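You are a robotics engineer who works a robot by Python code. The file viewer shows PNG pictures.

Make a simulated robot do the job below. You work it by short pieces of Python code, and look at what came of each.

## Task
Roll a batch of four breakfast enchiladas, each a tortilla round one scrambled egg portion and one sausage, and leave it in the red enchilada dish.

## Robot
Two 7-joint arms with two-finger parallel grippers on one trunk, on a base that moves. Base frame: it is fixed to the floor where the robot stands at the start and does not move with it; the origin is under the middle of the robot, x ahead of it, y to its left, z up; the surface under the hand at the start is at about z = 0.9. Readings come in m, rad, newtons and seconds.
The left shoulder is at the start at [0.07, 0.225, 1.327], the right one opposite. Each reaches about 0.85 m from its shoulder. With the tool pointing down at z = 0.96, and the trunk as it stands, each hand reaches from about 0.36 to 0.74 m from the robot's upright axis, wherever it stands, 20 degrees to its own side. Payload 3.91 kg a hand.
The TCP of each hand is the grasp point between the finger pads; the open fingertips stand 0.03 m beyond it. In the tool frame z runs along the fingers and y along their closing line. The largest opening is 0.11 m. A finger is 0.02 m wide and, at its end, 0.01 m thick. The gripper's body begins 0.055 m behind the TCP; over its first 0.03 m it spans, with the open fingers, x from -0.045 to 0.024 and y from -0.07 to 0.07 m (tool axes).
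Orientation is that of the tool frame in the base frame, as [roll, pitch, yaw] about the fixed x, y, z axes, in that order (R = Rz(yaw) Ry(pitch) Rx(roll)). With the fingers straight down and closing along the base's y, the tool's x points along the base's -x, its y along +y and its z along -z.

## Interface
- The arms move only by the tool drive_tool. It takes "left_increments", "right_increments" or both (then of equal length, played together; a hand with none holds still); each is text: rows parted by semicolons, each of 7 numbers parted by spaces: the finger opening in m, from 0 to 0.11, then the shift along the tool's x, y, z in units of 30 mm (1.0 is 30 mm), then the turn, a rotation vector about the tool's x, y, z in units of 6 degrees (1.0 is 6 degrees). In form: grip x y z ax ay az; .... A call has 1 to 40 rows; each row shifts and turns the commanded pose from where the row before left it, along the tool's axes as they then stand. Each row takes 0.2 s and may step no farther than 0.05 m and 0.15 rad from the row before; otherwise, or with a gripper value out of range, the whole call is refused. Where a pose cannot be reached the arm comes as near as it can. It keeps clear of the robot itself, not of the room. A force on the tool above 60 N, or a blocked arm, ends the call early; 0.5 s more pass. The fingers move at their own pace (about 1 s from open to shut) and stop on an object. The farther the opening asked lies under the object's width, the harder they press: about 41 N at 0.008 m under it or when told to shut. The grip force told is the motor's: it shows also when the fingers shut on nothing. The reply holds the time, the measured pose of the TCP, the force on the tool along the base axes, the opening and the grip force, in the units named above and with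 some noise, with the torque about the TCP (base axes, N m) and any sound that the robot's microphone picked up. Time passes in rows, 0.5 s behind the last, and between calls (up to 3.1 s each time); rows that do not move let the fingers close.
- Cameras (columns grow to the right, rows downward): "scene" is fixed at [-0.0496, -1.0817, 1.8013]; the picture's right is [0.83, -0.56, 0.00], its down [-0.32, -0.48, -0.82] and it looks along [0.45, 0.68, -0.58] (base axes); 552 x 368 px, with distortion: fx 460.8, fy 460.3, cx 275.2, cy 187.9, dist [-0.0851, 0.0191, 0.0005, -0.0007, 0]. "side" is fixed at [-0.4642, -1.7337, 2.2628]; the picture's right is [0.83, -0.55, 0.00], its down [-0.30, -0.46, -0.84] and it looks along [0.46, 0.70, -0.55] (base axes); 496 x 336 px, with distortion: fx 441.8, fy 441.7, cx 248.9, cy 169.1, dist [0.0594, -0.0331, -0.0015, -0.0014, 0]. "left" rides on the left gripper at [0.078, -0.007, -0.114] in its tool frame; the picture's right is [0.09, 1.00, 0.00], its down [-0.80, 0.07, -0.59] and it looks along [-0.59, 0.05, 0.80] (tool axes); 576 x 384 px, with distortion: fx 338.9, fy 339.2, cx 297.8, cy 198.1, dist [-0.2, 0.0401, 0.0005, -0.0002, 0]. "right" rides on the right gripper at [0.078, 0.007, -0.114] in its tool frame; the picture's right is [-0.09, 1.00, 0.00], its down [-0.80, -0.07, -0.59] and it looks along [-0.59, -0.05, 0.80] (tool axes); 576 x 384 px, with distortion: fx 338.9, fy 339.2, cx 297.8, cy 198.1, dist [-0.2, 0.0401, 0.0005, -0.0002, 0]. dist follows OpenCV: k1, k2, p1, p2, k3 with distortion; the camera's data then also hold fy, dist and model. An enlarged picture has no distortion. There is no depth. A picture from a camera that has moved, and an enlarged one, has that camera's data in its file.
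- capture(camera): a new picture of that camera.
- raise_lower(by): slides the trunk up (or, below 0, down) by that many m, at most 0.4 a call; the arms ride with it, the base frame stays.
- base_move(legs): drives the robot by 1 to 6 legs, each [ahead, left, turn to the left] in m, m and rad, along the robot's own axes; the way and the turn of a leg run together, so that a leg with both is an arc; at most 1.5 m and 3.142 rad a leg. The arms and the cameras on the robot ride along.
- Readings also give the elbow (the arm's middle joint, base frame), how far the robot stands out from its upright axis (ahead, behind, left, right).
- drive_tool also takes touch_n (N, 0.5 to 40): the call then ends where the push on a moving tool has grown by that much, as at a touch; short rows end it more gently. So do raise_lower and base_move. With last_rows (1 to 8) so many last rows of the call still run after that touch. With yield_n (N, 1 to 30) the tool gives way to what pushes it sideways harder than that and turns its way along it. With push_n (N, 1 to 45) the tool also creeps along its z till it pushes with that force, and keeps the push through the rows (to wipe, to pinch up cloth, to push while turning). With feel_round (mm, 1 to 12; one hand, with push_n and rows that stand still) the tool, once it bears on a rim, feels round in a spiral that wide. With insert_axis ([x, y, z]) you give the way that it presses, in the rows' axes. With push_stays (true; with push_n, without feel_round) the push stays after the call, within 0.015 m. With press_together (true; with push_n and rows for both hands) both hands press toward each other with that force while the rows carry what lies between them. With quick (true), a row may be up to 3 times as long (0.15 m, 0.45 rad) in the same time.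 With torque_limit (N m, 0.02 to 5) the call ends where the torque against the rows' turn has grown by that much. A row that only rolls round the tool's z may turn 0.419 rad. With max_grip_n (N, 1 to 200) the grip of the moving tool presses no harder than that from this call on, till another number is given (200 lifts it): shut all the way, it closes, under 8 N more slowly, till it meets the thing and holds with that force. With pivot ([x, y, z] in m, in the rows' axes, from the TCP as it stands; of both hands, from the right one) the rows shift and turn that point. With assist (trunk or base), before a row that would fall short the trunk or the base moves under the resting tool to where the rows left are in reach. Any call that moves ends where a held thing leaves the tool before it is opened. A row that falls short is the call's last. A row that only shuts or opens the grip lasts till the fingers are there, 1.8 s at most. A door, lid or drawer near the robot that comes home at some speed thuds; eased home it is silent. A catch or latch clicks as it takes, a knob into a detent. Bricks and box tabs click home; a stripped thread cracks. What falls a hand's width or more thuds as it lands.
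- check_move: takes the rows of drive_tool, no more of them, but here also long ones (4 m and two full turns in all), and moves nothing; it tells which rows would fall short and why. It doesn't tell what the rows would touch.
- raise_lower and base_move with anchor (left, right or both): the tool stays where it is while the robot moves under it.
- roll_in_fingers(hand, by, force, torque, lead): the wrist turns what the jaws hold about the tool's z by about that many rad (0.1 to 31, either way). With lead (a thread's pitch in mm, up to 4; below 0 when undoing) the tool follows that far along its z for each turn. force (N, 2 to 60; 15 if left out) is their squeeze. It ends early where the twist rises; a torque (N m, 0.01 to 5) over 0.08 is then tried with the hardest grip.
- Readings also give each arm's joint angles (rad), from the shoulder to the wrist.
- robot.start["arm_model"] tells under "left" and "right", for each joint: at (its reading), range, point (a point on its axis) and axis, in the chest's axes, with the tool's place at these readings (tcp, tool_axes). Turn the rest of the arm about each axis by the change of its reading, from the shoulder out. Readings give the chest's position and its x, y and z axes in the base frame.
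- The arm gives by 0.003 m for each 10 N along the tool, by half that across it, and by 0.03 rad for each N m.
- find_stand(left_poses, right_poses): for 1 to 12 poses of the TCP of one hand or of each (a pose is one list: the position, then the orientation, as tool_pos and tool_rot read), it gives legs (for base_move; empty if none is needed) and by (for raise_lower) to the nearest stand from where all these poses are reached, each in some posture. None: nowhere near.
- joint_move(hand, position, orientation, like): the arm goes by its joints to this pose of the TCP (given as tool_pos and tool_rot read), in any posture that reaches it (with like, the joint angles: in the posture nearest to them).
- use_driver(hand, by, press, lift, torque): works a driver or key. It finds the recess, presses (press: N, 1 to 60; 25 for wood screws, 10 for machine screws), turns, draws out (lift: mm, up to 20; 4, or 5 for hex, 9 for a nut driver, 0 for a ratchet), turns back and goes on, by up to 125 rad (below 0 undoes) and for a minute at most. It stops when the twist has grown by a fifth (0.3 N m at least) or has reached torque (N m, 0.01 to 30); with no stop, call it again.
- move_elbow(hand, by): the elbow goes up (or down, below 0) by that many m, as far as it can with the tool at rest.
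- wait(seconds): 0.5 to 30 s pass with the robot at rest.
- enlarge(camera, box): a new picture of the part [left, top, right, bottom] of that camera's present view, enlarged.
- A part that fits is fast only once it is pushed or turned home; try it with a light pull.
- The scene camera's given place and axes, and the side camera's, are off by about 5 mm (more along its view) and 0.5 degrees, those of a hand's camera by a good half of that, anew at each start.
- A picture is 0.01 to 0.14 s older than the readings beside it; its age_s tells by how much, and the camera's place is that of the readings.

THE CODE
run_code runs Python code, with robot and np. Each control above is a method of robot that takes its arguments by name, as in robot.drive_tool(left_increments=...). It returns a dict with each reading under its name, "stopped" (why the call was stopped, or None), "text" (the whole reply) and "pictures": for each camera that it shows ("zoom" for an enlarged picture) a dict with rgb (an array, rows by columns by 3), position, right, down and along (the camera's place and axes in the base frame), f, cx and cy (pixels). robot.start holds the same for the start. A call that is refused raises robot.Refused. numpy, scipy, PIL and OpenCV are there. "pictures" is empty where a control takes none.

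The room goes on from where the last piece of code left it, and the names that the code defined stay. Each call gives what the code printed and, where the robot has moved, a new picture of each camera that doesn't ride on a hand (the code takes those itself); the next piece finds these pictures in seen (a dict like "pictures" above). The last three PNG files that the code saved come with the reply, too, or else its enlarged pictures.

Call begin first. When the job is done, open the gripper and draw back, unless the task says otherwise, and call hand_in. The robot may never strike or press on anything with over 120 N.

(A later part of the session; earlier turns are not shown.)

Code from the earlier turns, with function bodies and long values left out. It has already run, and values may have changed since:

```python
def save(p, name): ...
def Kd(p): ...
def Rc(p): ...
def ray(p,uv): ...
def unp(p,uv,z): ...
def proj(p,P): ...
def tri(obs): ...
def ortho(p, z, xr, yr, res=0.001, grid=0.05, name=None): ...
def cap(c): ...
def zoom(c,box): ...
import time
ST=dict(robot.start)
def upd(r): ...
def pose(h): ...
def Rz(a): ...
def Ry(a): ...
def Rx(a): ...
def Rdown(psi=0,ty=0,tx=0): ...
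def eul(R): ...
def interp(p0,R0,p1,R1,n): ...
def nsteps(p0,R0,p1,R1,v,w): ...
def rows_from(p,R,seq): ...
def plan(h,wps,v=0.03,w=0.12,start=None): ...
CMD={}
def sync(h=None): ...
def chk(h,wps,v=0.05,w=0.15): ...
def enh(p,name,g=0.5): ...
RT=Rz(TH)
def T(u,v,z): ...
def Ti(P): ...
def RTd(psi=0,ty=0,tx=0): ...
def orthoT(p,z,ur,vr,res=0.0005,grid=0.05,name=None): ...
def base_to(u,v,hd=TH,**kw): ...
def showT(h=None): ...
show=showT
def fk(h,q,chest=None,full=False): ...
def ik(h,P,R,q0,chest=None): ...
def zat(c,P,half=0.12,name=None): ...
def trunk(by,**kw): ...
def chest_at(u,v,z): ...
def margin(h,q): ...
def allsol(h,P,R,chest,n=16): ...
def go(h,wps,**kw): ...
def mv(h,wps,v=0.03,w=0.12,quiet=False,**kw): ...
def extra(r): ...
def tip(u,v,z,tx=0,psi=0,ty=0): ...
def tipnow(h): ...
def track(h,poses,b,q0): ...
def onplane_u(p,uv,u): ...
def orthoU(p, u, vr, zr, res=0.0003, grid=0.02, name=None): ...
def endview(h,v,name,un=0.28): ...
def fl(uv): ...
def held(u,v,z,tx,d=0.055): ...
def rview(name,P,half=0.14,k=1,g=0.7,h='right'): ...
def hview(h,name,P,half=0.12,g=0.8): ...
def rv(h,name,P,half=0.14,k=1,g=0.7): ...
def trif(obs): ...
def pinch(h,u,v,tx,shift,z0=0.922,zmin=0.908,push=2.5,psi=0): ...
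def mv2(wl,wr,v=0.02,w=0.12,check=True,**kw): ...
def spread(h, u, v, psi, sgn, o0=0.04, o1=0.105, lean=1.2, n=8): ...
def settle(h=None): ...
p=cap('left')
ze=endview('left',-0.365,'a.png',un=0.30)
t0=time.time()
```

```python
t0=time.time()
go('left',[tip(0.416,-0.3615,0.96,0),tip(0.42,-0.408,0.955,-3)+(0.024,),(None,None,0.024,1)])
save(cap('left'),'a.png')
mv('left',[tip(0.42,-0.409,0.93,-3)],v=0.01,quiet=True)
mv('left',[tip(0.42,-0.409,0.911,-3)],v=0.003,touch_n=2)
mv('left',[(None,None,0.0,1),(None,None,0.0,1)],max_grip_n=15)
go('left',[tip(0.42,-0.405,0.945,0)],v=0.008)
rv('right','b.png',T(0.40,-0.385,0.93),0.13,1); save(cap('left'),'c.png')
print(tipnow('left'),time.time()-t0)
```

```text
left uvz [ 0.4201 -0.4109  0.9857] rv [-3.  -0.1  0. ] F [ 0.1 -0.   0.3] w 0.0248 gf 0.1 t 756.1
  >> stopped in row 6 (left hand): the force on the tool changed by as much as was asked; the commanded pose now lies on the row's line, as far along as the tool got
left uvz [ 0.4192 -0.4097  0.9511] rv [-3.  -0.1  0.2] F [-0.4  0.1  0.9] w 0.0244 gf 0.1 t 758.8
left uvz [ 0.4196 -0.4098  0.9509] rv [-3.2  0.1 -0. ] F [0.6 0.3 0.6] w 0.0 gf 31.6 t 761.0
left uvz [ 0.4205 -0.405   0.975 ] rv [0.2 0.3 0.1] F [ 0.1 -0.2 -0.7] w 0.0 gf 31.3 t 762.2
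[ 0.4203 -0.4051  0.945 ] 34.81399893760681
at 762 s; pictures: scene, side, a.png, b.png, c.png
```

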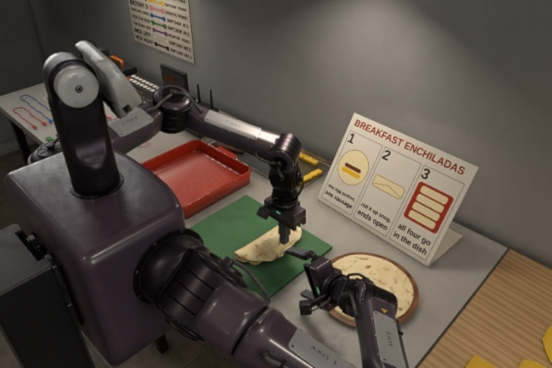

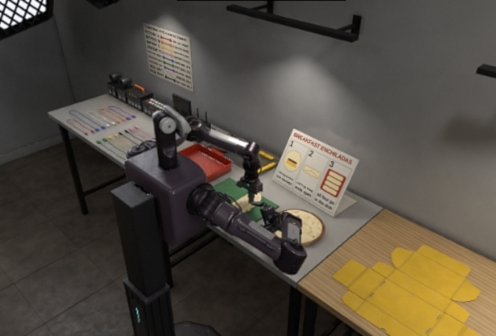

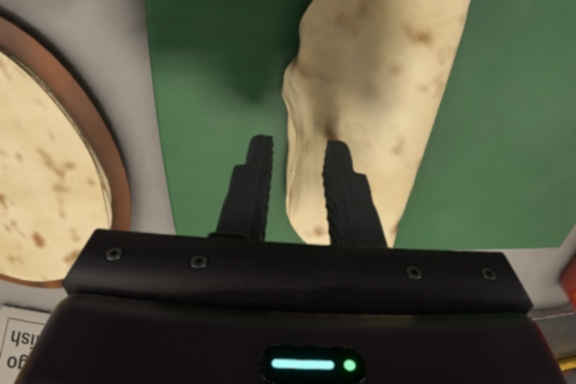

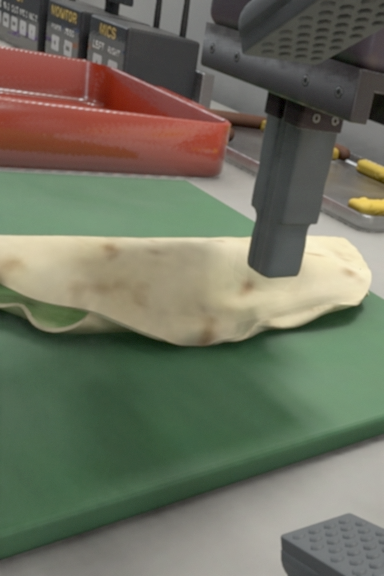

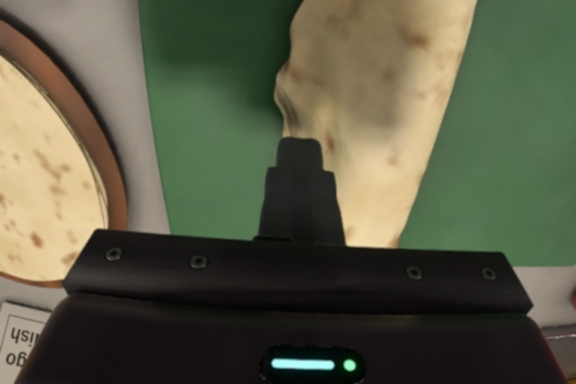

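```python
t0=time.time()
go('left',[tip(0.417,-0.385,0.955,0),tip(0.417,-0.368,0.952,0)],v=0.01)
mv('left',[tip(0.417,-0.368,0.93,0)],v=0.002,touch_n=1.5); zt=tipnow('left')[2]; print(zt)
mv('left',[tip(0.417,-0.335,zt-0.0005,0),tip(0.417,-0.315,0.928,0),tip(0.417,-0.29,0.922,0)],v=0.006)
save(cap('left'),'a.png')
go('left',[tip(0.417,-0.27,0.935,0),tip(0.40,-0.27,0.99,0),tip(0.37,-0.32,1.05,0)+(0.11,)],v=0.015,max_grip_n=200)
p=cap('left'); orthoT(p,0.92,(0.29,0.54),(-0.47,-0.19),0.0004,0.02,name='c.png')
print(tipnow('left'),time.time()-t0)
```

```text
left uvz [ 0.4163 -0.3685  0.9812] rv [0.3 0.3 0.1] F [-0.5  0.1  0.9] w 0.0 gf 31.8 t 763.6
  >> stopped in row 8 (left hand): the force on the tool changed by as much as was asked; the commanded pose now lies on the row's line, as far along as the tool got
left uvz [ 0.4175 -0.3685  0.9694] rv [0.2 0.3 0.1] F [-0.5  0.6  2.1] w 0.0 gf 31.8 t 765.6
0.9394
left uvz [ 0.4169 -0.2901  0.9524] rv [0.2 0.3 0.1] F [ 0.4 -0.4 -1.1] w 0.0 gf 32.2 t 769.2
left uvz [ 0.3706 -0.3191  1.08  ] rv [-0.2 -0.1  0. ] F [-0.2 -0.6 -0.5] w 0.1099 gf 0.0 t 772.1
[ 0.3707 -0.319   1.05  ] 46.375993728637695
at 772 s; pictures: scene, side, a.png, c.png
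```

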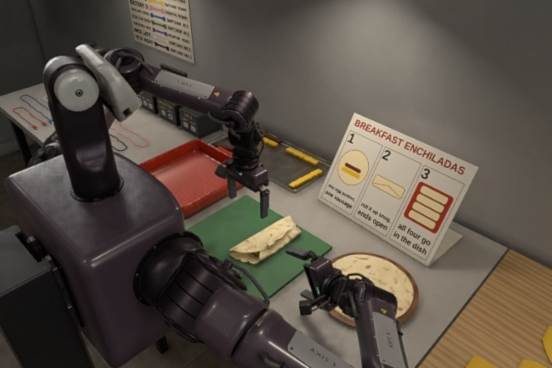

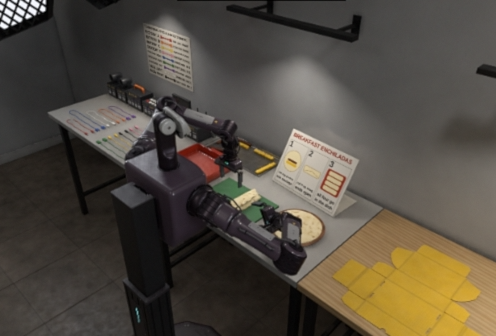

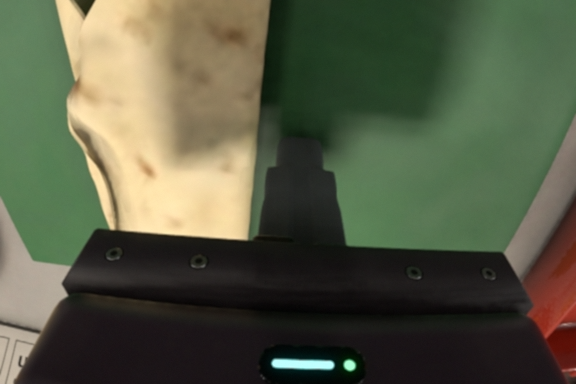

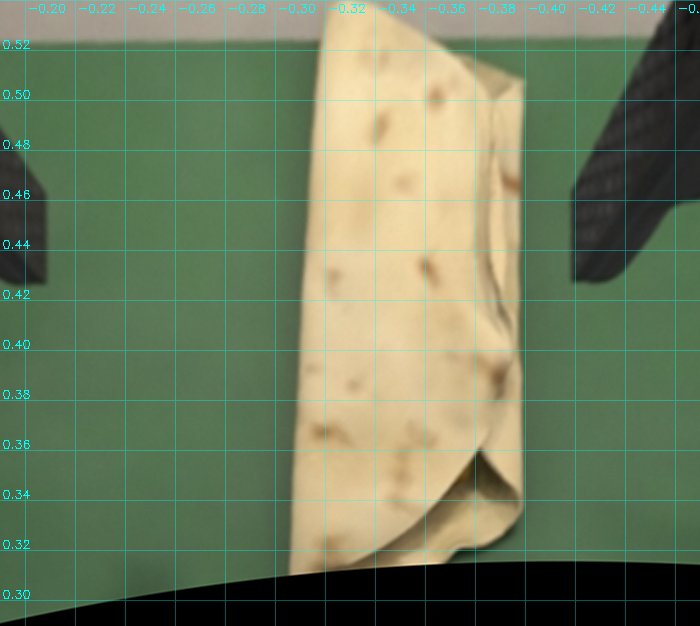

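```python
import inspect
print(tipnow('left'),tipnow('right'))
```

```text
[ 0.3707 -0.319   1.05  ] [ 0.3196 -0.5397  0.9983]
at 772 s; pictures: none, as the robot has not moved
```

```python
pl=cap('left')
orthoT(pl,0.925,(0.27,0.56),(-0.50,-0.20),0.0004,0.02,'a.png')
hview('left','b.png',T(0.41,-0.35,0.925),0.14)
zat('side',T(0.45,-0.3,0.92),0.45,'c.png')
print(ST['text'] if 'text' in ST else ST.keys())
```

```text
clock: 772.1
left_tool_pos: [0.4289, -0.2351, 1.08]
left_tool_rot: [3.138, 0.001, -2.933]
left_force: [-0.1, -0.6, -0.5]
left_wrist_torque: [0.01, 0.02, -0.02]
left_gripper_width: 0.1099
left_gripper_force: 0.0
left_joint angles: [1.993, 0.539, -2.004, 1.775, -1.295, 0.307, 2.77]
left_elbow: [0.2188, -0.0413, 1.4114]
right_tool_pos: [0.4252, -0.4887, 1.0108]
right_tool_rot: [2.003, 0.076, -3.091]
right_force: [0.2, 0.0, 0.3]
right_wrist_torque: [0.01, 0.0, -0.01]
right_gripper_width: 0.1097
right_gripper_force: 0.0
right_joint angles: [0.628, 1.246, -1.089, 2.0, -0.473, 0.415, 2.297]
right_elbow: [0.2282, -0.9266, 1.2246]
left joints allow a turn about the tool's z of: [5.934, -0.175]
trunk travel left (down, up): [-0.804, 0.136]
robot x, y, heading: [-0.0174, -0.4668, 0.208]
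stands out: [0.53, 0.265, 0.437, 0.578]
chest position: [-0.0106, -0.4644, 1.3088]
chest axes: [[0.9783, 0.2072, -0.0038], [-0.2072, 0.9783, 0.0008], [0.0039, 0.0, 1.0]]
at 772 s; pictures: a.png, b.png, c.png
```

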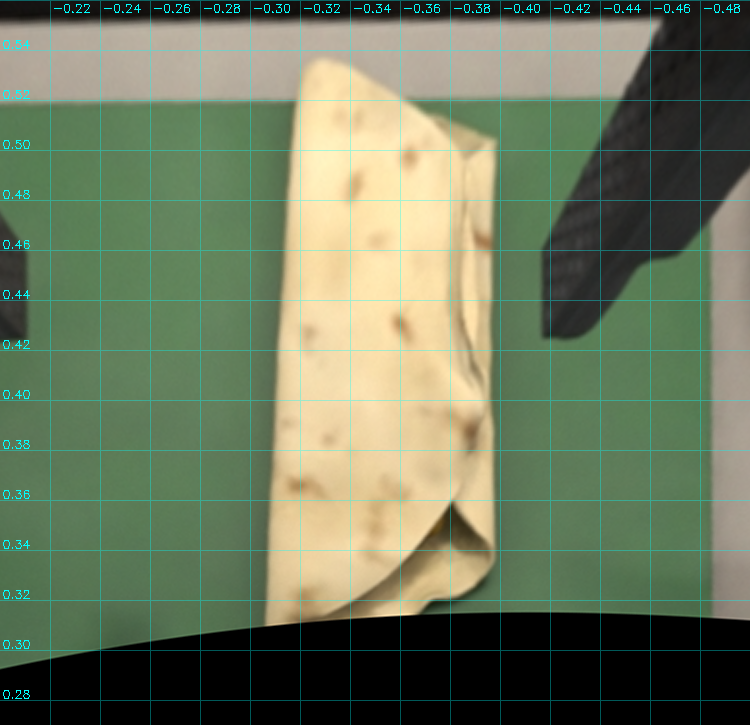

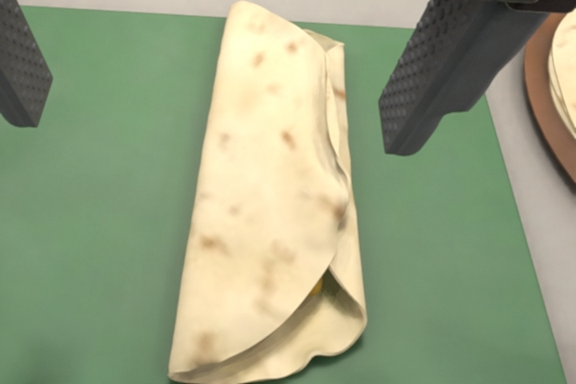

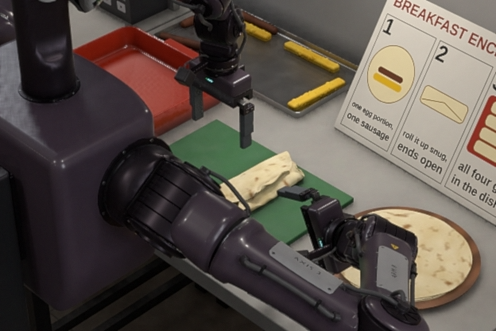

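```python
zr=rv('right','a.png',T(0.41,-0.38,0.93),0.11,k=1)
zl=zat('left',T(0.41,-0.38,0.93),0.07,'b.png')
save(zr,'c.png')
```

```text
at 772 s; pictures: a.png, b.png, c.png
```

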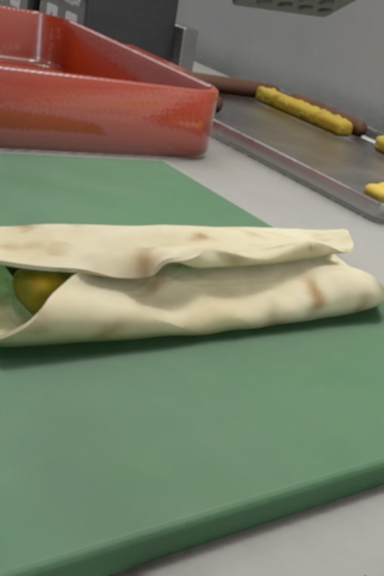

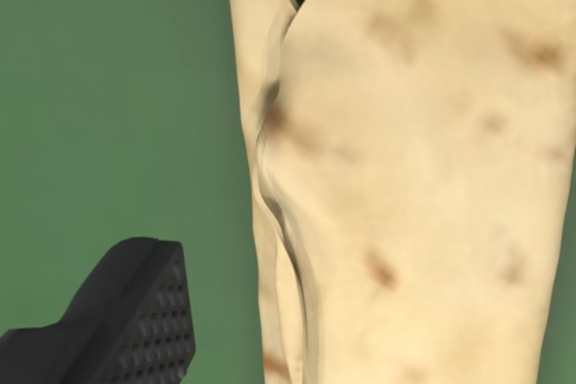

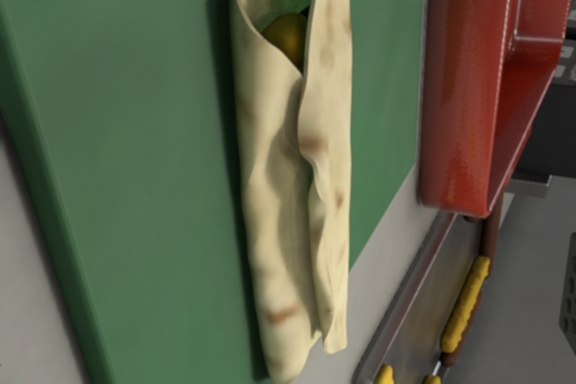

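```python
for a,b in [((276,120),(312,145)),((261,150),(303,156)),((282,225),(315,170)),((383,270),(340,199))]:
    X,e=tri([(zl,a),(zr,b)]); print(np.round(Ti(X),4),e)
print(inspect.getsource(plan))
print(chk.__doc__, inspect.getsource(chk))
```

```text
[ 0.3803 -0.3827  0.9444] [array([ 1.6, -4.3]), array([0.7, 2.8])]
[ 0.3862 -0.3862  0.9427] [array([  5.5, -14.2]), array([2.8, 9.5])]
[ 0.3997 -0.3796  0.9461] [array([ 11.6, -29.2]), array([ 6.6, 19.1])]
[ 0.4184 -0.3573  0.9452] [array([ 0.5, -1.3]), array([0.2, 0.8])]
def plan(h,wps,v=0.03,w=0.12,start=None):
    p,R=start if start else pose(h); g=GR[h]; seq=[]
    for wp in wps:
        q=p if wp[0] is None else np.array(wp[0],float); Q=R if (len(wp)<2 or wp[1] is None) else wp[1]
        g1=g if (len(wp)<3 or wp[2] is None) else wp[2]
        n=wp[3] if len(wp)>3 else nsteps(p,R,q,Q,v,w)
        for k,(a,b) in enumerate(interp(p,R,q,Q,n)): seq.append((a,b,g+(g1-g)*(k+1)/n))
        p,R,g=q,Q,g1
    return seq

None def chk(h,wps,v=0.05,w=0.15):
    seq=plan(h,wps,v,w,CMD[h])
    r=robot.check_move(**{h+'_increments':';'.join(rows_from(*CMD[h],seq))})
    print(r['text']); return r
at 772 s; pictures: none, as the robot has not moved
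```

```python
go('left',[tip(0.37,-0.16,1.12)],v=0.04,quiet=True)
r=chk('right',[tip(0.39,-0.42,0.97,-55),tip(0.39,-0.372,0.943,-55),tip(0.39,-0.34,0.99,-35),tip(0.39,-0.28,1.0,-10),tip(0.39,-0.23,0.96,10)])
go('right',[tip(0.39,-0.42,0.965,-55)+(0.018,),(None,None,0.018,1),tip(0.39,-0.405,0.946,-55)],quiet=True,max_grip_n=200)
settle('right')
rv('right','a.png',T(0.39,-0.385,0.94),0.07,k=1)
hview('left','b.png',T(0.40,-0.37,0.93),0.10)
print(tipnow('right'))
```

```text
right hand would fall short: row 12, 13, 14 (row 12: the arm would meet the robot's body; short by 0.015 m and 0.07 rad; no clear posture reaches the last pose from here; it does with the base 0.0 m ahead and 0.2 to the left; with assist the robot looks for a place from which the rows are in reach)
offset right [-0.0002  0.003  -0.0002]
[ 0.3898 -0.4021  0.9457]
at 776 s; pictures: scene, side, a.png, b.png
```

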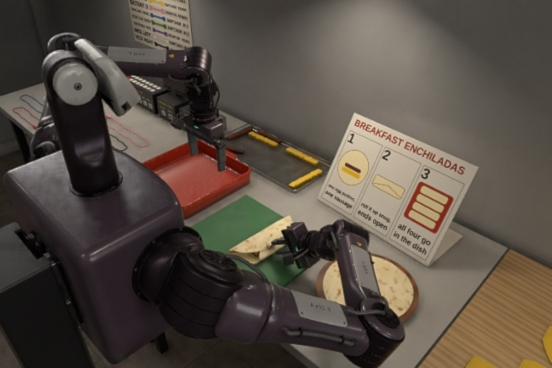

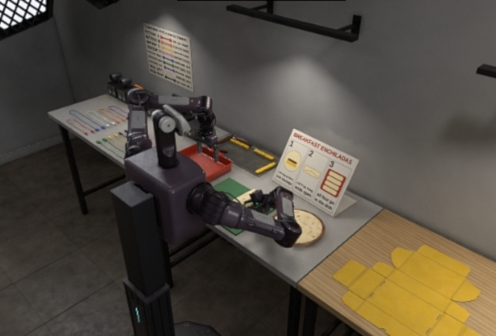

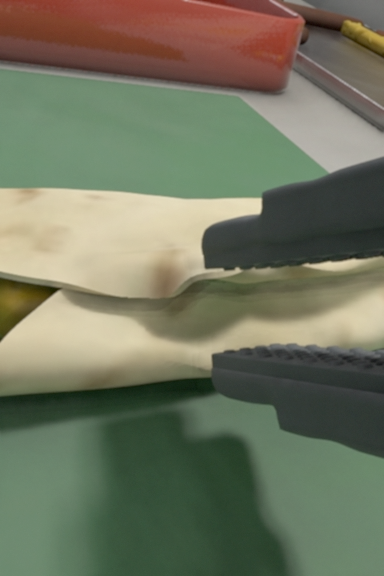

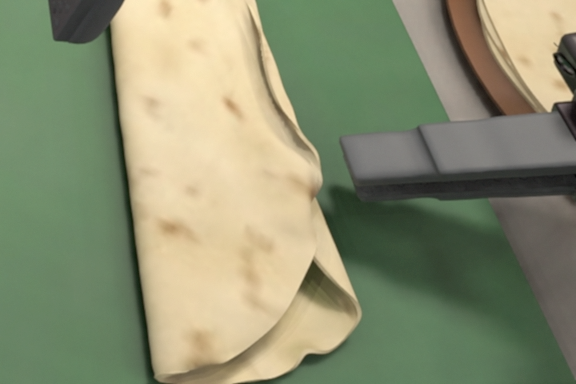

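```python
mv('right',[tip(0.392,-0.39,0.9445,-55),tip(0.392,-0.374,0.9425,-55)],v=0.008)
rv('right','a.png',T(0.39,-0.385,0.94),0.07,k=1)
mv('right',[(None,None,0.0,1)],max_grip_n=12)
rv('right','b.png',T(0.39,-0.385,0.94),0.07,k=1)
hview('left','c.png',T(0.40,-0.37,0.93),0.10)
```

```text
right uvz [ 0.3928 -0.4009  0.9602] rv [-54.8   0.1   0.3] F [-0.8  0.2 -0.1] w 0.0184 gf 0.2 t 778.1
right uvz [ 0.3929 -0.4009  0.9605] rv [-55.    0.1   0.1] F [-0.   0.3  0.5] w 0.0019 gf 13.4 t 780.2
at 780 s; pictures: scene, side, a.png, b.png, c.png
```

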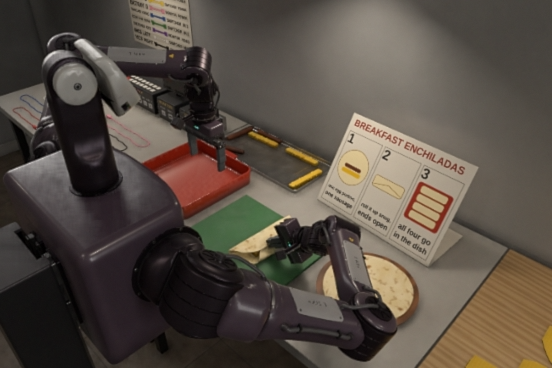

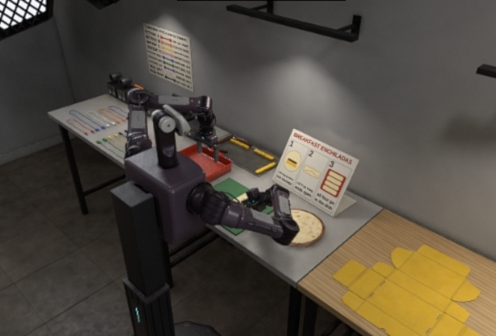

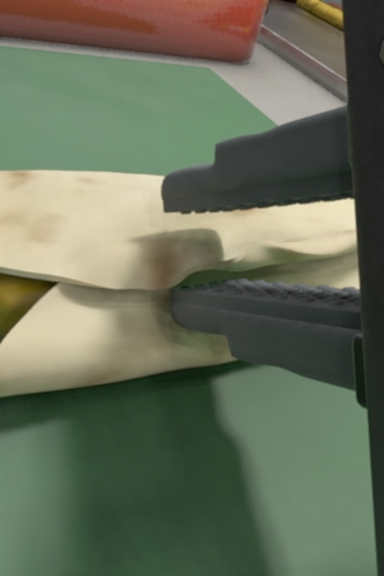

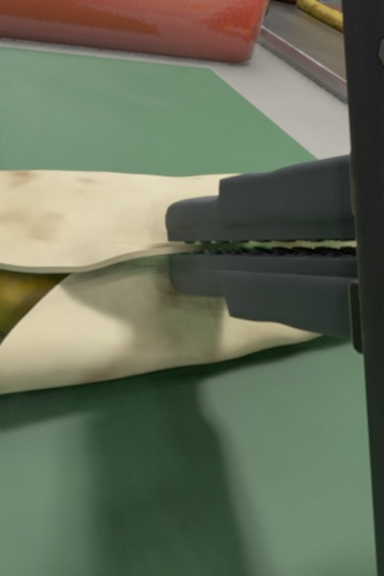

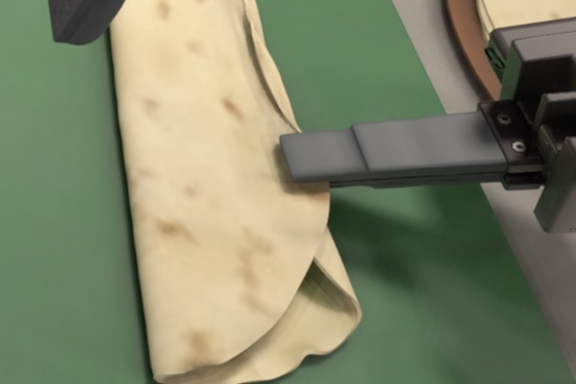

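```python
go('right',[tip(0.393,-0.365,0.975,-50),tip(0.395,-0.335,0.995,-35)],v=0.015)
base_to(-0.11,-0.10,anchor='right')
show()
r=chk('right',[tip(0.397,-0.30,1.0,-10),tip(0.40,-0.26,0.98,15),tip(0.40,-0.235,0.945,35)])
zat('scene',T(0.41,-0.33,0.94),0.2,'a.png')
```

```text
right uvz [ 0.3939 -0.3544  1.0196] rv [-34.8  -0.2   0.1] F [ 0.9 -0.1  0.2] w 0.0017 gf 13.1 t 782.0
base [-0.1056 -0.0999  0.    ] 11.917522138721123
left uvz [0.3724 0.1932 1.1511] rv [-0.1  0.  -0. ] F [-0.   0.3  0.3] w 0.1099 gf 0.2 t 790.3
right uvz [ 0.3951 -0.3548  1.019 ] rv [-35.   -0.2  -0.2] F [ 0.2  0.4 -0.8] w 0.0017 gf 13.0 t 790.3
every row is in reach
at 790 s; pictures: scene, side, a.png
```

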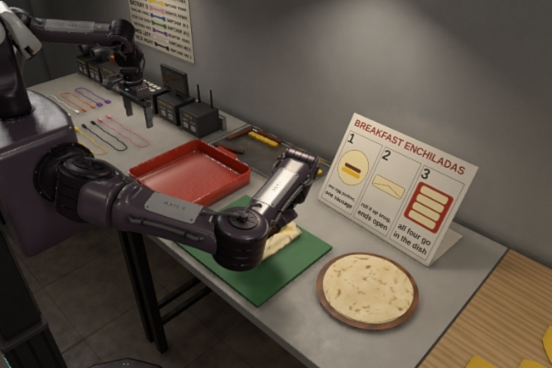

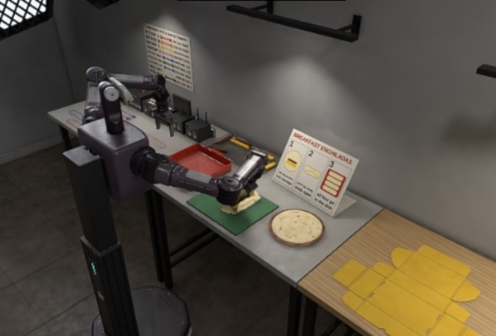

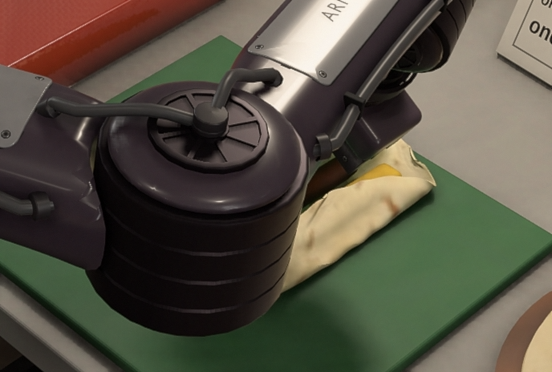

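```python
go('right',[tip(0.397,-0.30,1.0,-10),tip(0.40,-0.262,0.98,15),tip(0.40,-0.235,0.945,35),tip(0.40,-0.228,0.93,40)],v=0.015)
zat('scene',T(0.41,-0.33,0.94),0.2,'a.png')
hview('right','b.png',T(0.41,-0.32,0.92),0.14)
```

```text
right uvz [ 0.4002 -0.2077  0.9521] rv [39.9  0.1  0.2] F [ 0.8 -0.7 -0.7] w 0.0017 gf 12.8 t 793.7
at 794 s; pictures: scene, side, a.png, b.png
```

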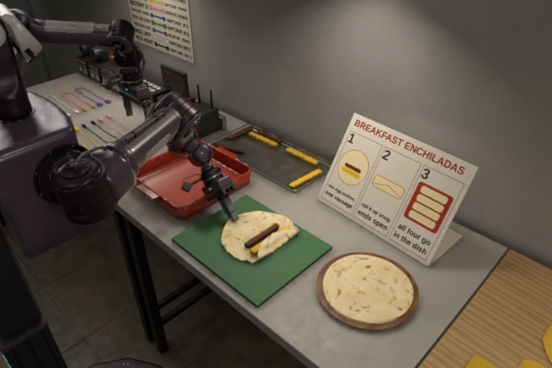

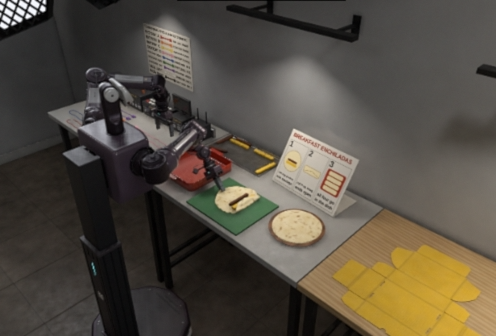

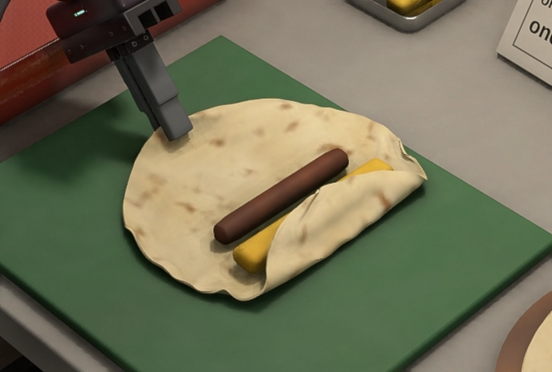

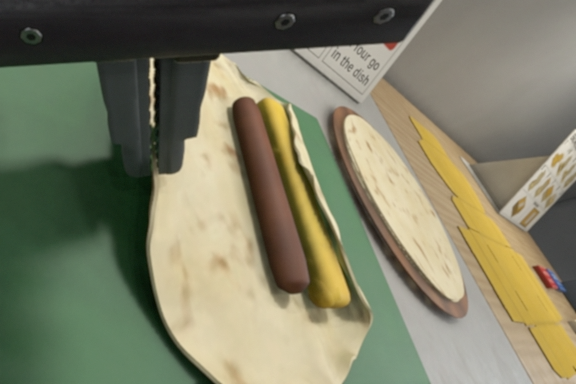

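```python
mv('right',[(None,None,0.014,1),(None,None,0.014,1),tip(0.40,-0.212,0.945,40),tip(0.40,-0.20,0.97,35)],v=0.015,max_grip_n=200,quiet=True)
go('right',[tip(0.35,-0.33,1.05,0)+(0.11,)],v=0.04)
p=cap('right')
orthoT(p,0.925,(0.27,0.56),(-0.46,-0.18),0.0004,0.02,'a.png')
zat('scene',T(0.41,-0.33,0.92),0.15,'b.png')
```

```text
>> right hand out of reach, approached as far as the arm can: row 4 (row 4: the arm would meet the robot's body; short by 0.004 m and 0.0 rad)
right uvz [ 0.3488 -0.3319  1.0803] rv [-0.2  0.2 -0.4] F [-0.7  0.5  0.1] w 0.11 gf 0.0 t 797.8
at 798 s; pictures: scene, side, a.png, b.png
```

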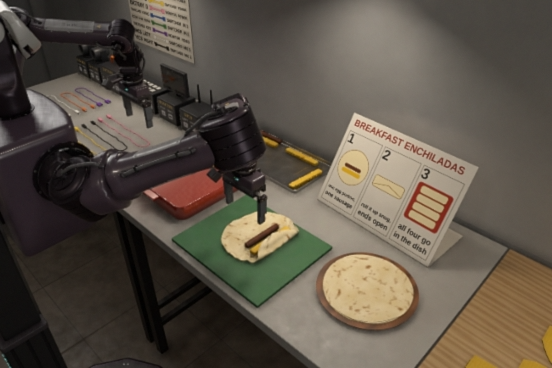

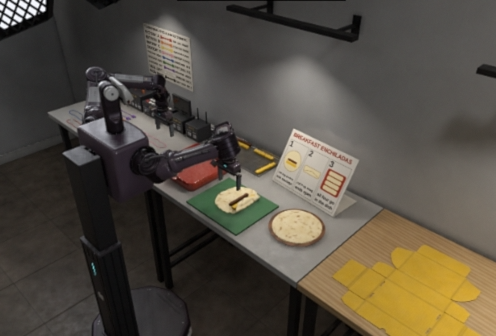

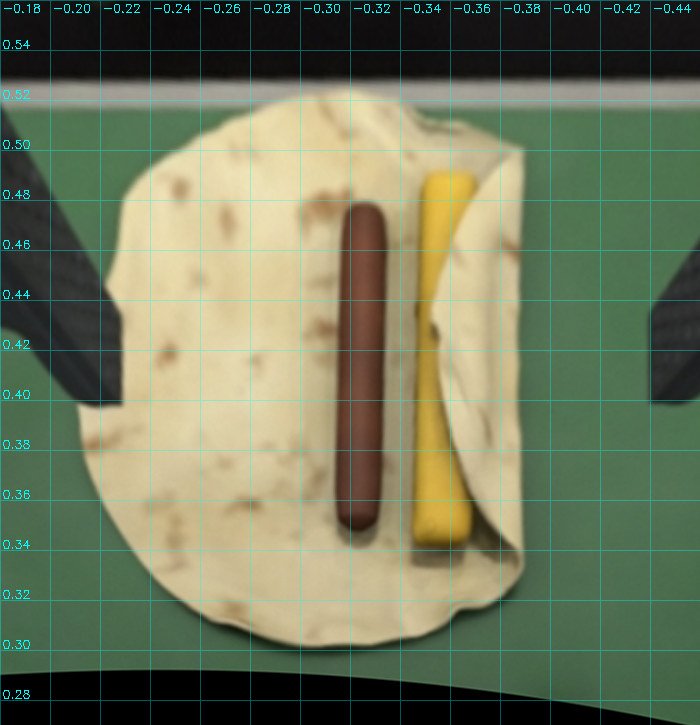

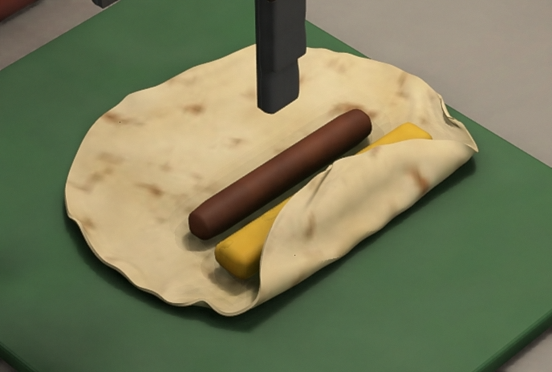

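```python
z1=zat('right',T(0.42,-0.355,0.935),0.06,'a.png')
go('right',[tip(0.42,-0.31,0.985,42)+(0.018,)],v=0.03,max_grip_n=200)
z2=zat('right',T(0.42,-0.355,0.935),0.06,'b.png')
zat('scene',T(0.41,-0.33,0.92),0.12,'c.png')
```

```text
right uvz [ 0.4192 -0.289   1.0068] rv [41.9 -0.  -0.2] F [ 0.3 -0.3 -0.3] w 0.018 gf 0.1 t 799.7
at 800 s; pictures: scene, side, a.png, b.png, c.png
```

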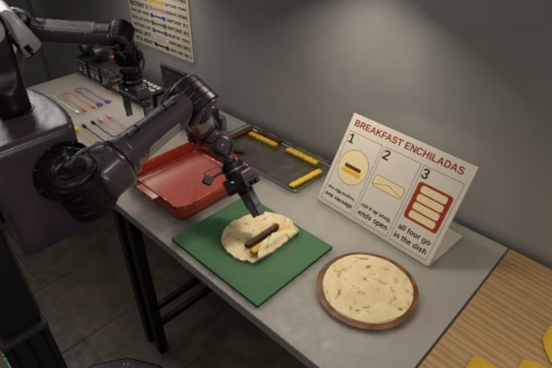

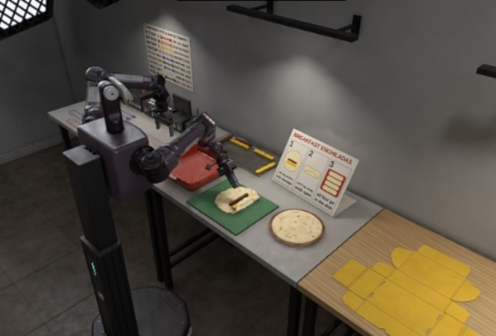

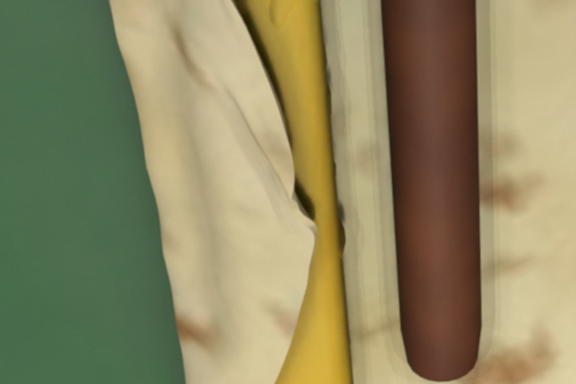

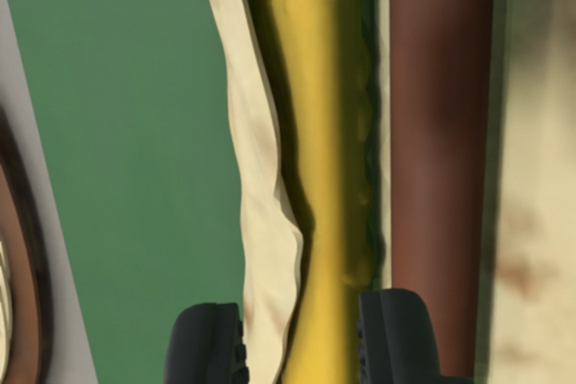

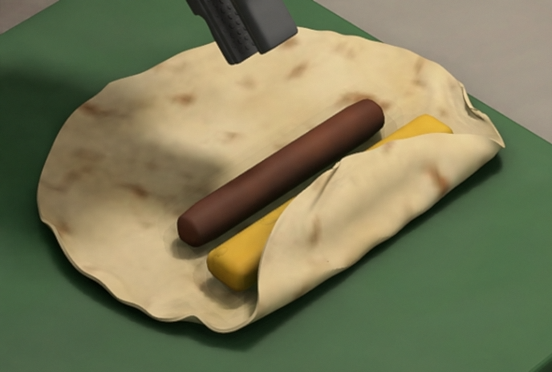

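```python
for a,b in [((315,232),(303,236)),((293,195),(279,190)),((344,238),(383,238))]:
    X,e=tri([(z1,a),(z2,b)]); print(np.round(Ti(X),4),e)
```

```text
[ 0.4272 -0.3507  0.9364] [array([-0.1, -4.7]), array([-1.4,  4.2])]
[ 0.4161 -0.354   0.9392] [array([ 0. , -4.2]), array([-1.3,  3.9])]
[ 0.4374 -0.3455  0.9164] [array([  0.6, -19.8]), array([-7.2, 18.2])]
at 800 s; pictures: none, as the robot has not moved
```

```python
go('right',[tip(0.424,-0.354,0.96,6)+(0.018,),tip(0.424,-0.354,0.946,6)],v=0.02,quiet=True,max_grip_n=200)
settle('right')
mv('right',[tip(0.424,-0.354,0.944,6)],v=0.01,quiet=True)
mv('right',[tip(0.424,-0.354,0.929,6)],v=0.002,touch_n=1.5)
print(tipnow('right'))
hview('right','a.png',T(0.42,-0.355,0.93),0.06)
zat('scene',T(0.41,-0.34,0.93),0.09,'b.png')
```

```text
offset right [-0.0006 -0.0016 -0.0005]
  >> stopped in row 7 (right hand): the force on the tool changed by as much as was asked; the commanded pose now lies on the row's line, as far along as the tool got
right uvz [ 0.4228 -0.3492  0.9653] rv [ 6.1  0.1 -0. ] F [ 0.2 -0.1  0. ] w 0.018 gf 0.0 t 804.6
[ 0.4228 -0.3524  0.9355]
at 805 s; pictures: scene, side, a.png, b.png
```

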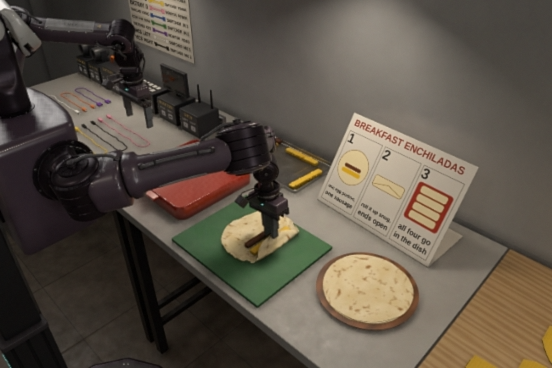

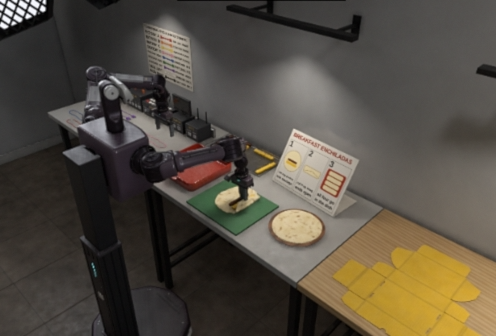

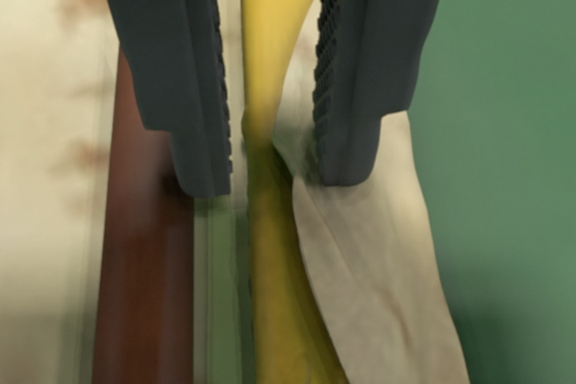

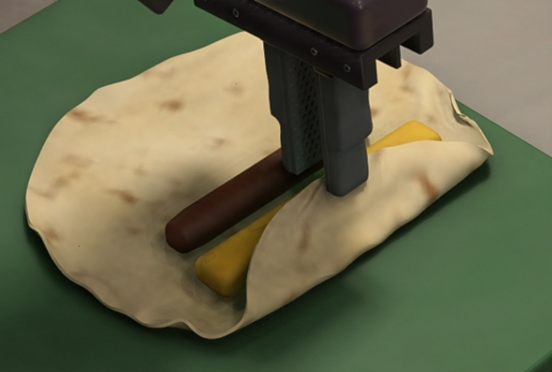

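```python
mv('right',[(None,None,0.018,3)],push_n=1.5)
P,R=CMD['right']; d=RT@np.array([0,-0.006,0.0])
mv('right',[(None,None,0.0,1),(P+d,None,0.0,2),(None,None,0.0,1)],max_grip_n=15)
print(tipnow('right'))
hview('right','a.png',T(0.42,-0.355,0.93),0.06)
zat('scene',T(0.41,-0.34,0.93),0.09,'b.png')
```

```text
right uvz [ 0.423  -0.3493  0.9649] rv [ 6.1 -0.  -0. ] F [-0.2  0.2  2.8] w 0.018 gf 0.2 t 805.5
right uvz [ 0.4243 -0.3537  0.9659] rv [ 5.7  0.2 -0.2] F [0.9 1.8 4.5] w 0.0026 gf 16.6 t 808.1
[ 0.4242 -0.3566  0.936 ]
at 808 s; pictures: scene, side, a.png, b.png
```

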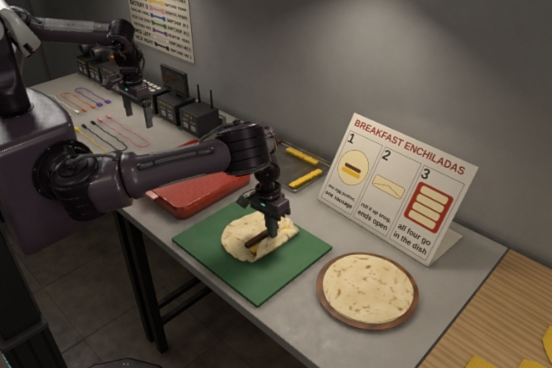

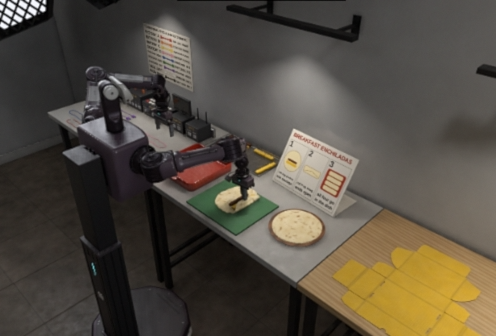

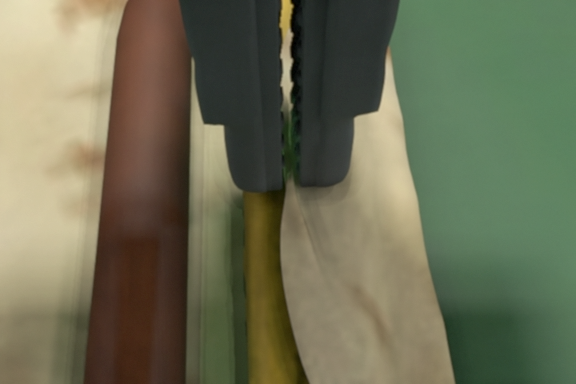

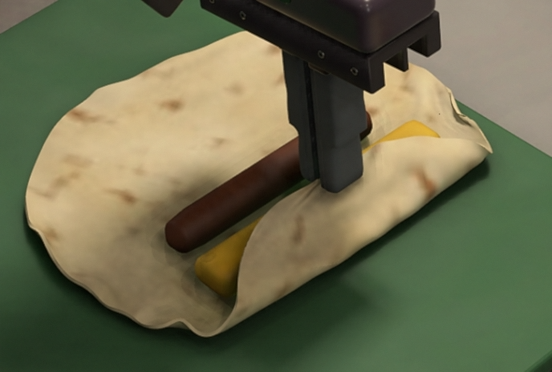

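```python
go('right',[tip(0.423,-0.354,0.945,10),tip(0.421,-0.335,0.946,30),tip(0.42,-0.322,0.944,40)],v=0.01)
print(tipnow('right'))
hview('right','a.png',T(0.39,-0.345,0.93),0.08)
zat('scene',T(0.41,-0.34,0.93),0.12,'b.png')
```

```text
right uvz [ 0.4201 -0.3001  0.9668] rv [39.9  0.1 -0.1] F [ 1.1 -0.9 -0.1] w 0.0019 gf 15.3 t 810.7
[ 0.4201 -0.3193  0.9438]
at 811 s; pictures: scene, side, a.png, b.png
```

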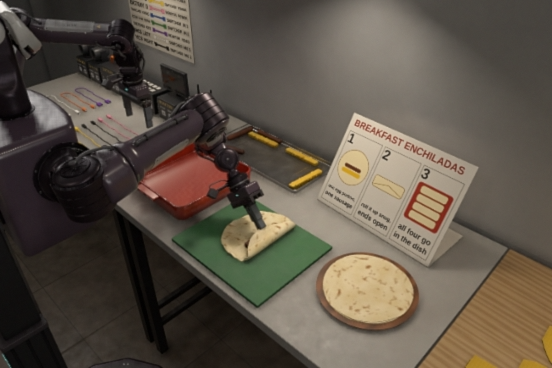

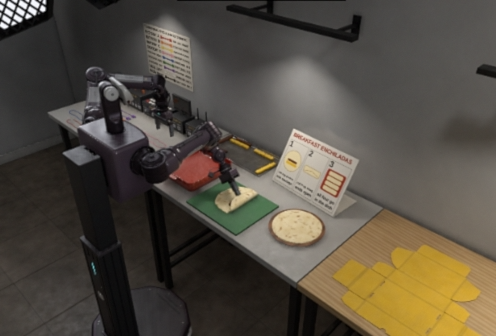

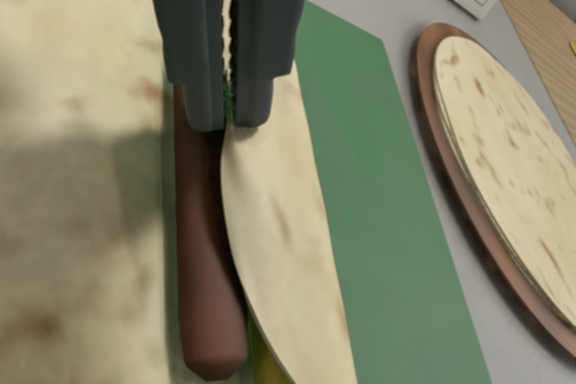

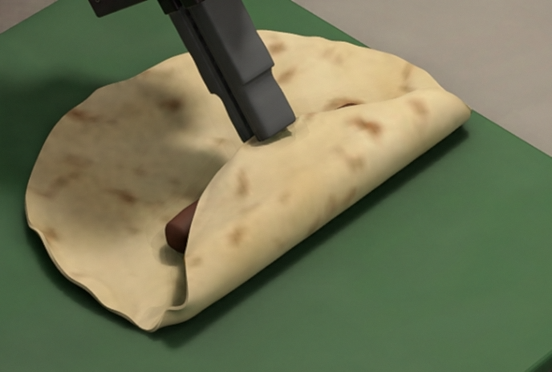

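```python
go('right',[tip(0.42,-0.311,0.942,42),tip(0.42,-0.302,0.937,42)],v=0.006)
print(tipnow('right'))
hview('right','a.png',T(0.36,-0.335,0.93),0.09)
z=zat('scene',T(0.41,-0.34,0.93),0.12,'b.png')
orthoT(z,0.925,(0.27,0.56),(-0.46,-0.18),0.0004,0.02,'c.png')
```

```text
right uvz [ 0.4213 -0.2794  0.9573] rv [42.   0.1 -0.1] F [ 0.5 -1.3 -0.3] w 0.0019 gf 14.9 t 812.8
[ 0.4213 -0.2995  0.935 ]
at 813 s; pictures: scene, side, a.png, b.png, c.png
```

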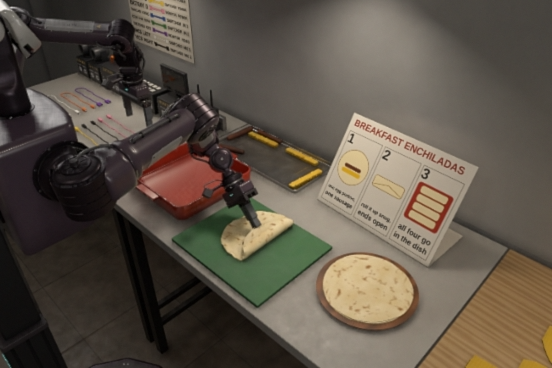

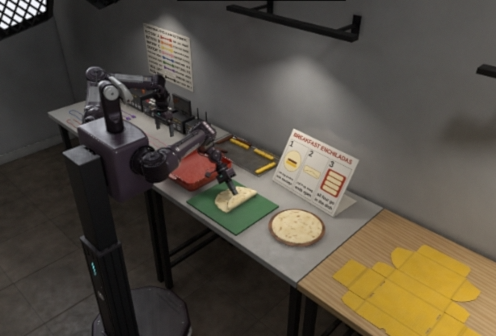

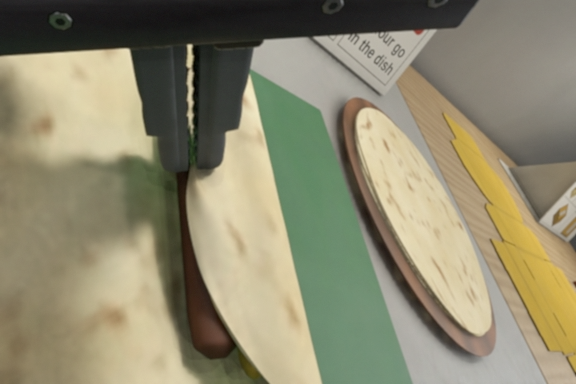

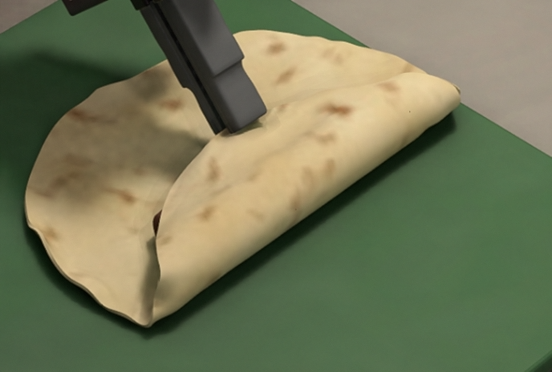

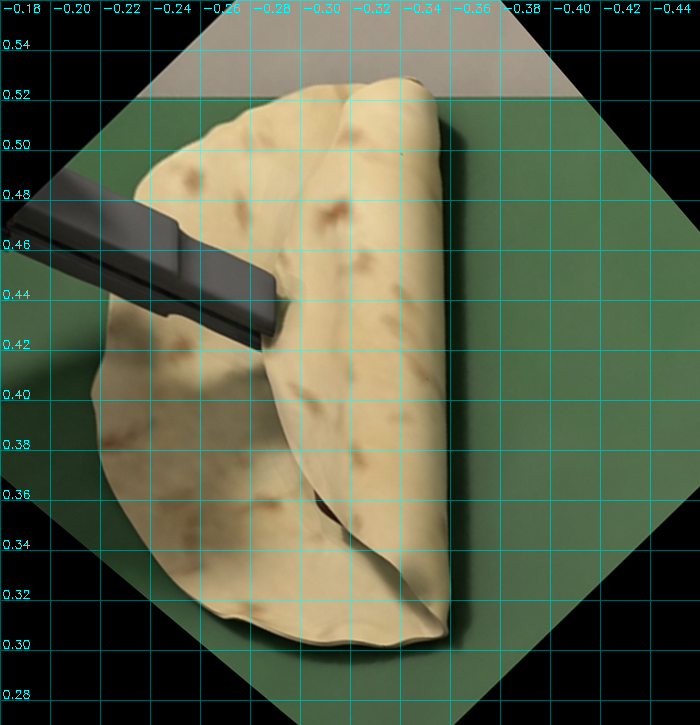

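```python
z=zat('right',T(0.36,-0.325,0.925),0.05,'a.png')
orthoT(z,0.923,(0.32,0.44),(-0.37,-0.26),0.0002,0.01,'b.png')
```

```text
at 813 s; pictures: a.png, b.png
```

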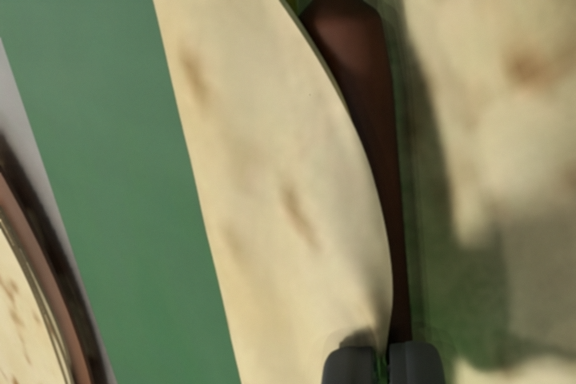

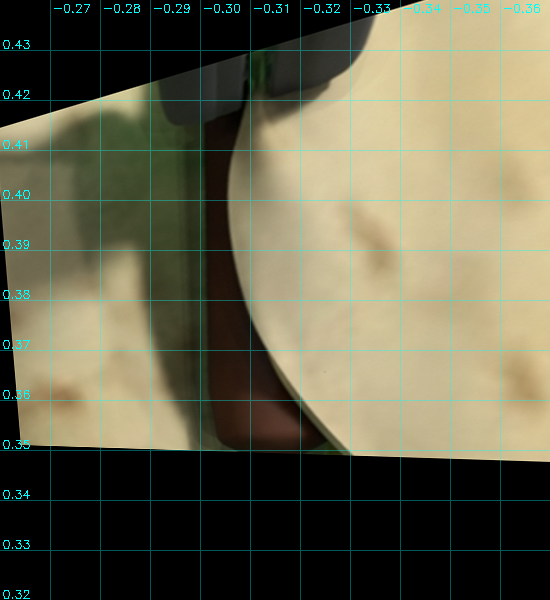

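```python
import time
t0=time.time()
mv('right',[tip(0.42,-0.301,0.931,42)],v=0.006)
upd(robot.wait(seconds=8))
mv('right',[(None,None,0.012,1),(None,None,0.012,1),tip(0.42,-0.285,0.944,42),tip(0.42,-0.27,0.97,40)],v=0.01,max_grip_n=200)
z=zat('scene',T(0.41,-0.32,0.93),0.13,'b.png')
hview('right','a.png',T(0.41,-0.32,0.93),0.10)
print(time.time()-t0)
```

```text
right uvz [ 0.4198 -0.2794  0.9511] rv [42.   0.2 -0.1] F [ 0.5  0.1 -0.4] w 0.0019 gf 15.5 t 813.5
right uvz [ 0.4198 -0.2481  0.9921] rv [40.   0.2 -0.3] F [0.7 0.3 0. ] w 0.0122 gf 0.0 t 824.1
72.43323540687561
at 824 s; pictures: scene, side, b.png, a.png
```

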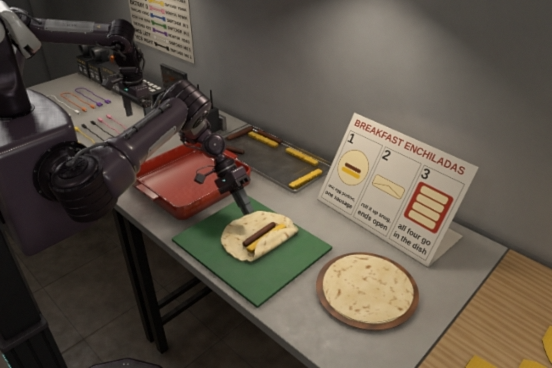

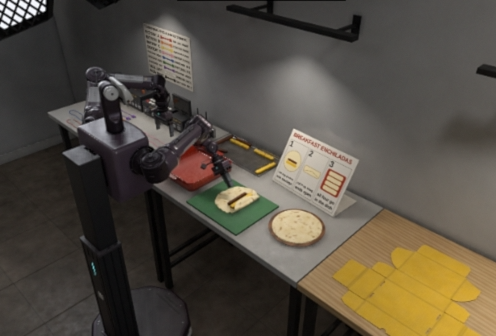

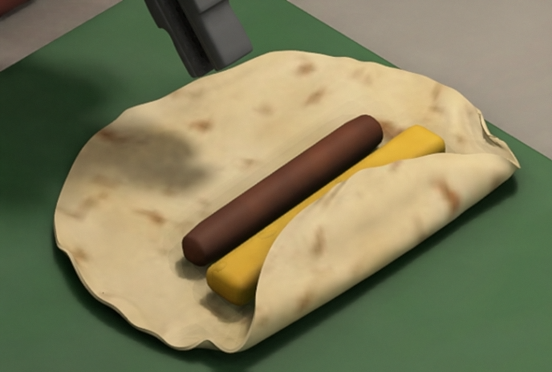

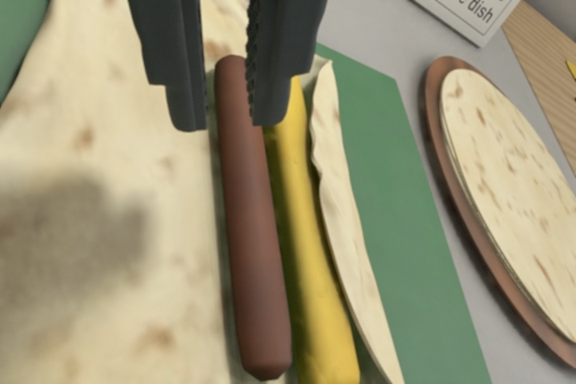

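```python
go('right',[tip(0.35,-0.33,1.05,0)+(0.11,)],v=0.04,max_grip_n=200)
p=cap('right')
orthoT(p,0.925,(0.27,0.56),(-0.46,-0.18),0.0004,0.02,'a.png')
zat('scene',T(0.41,-0.33,0.92),0.13,'b.png')
```

```text
right uvz [ 0.3512 -0.3281  1.0788] rv [-0.1  0.2 -0.3] F [ 0.8 -0.6  0.2] w 0.11 gf 0.0 t 825.9
at 826 s; pictures: scene, side, a.png, b.png
```

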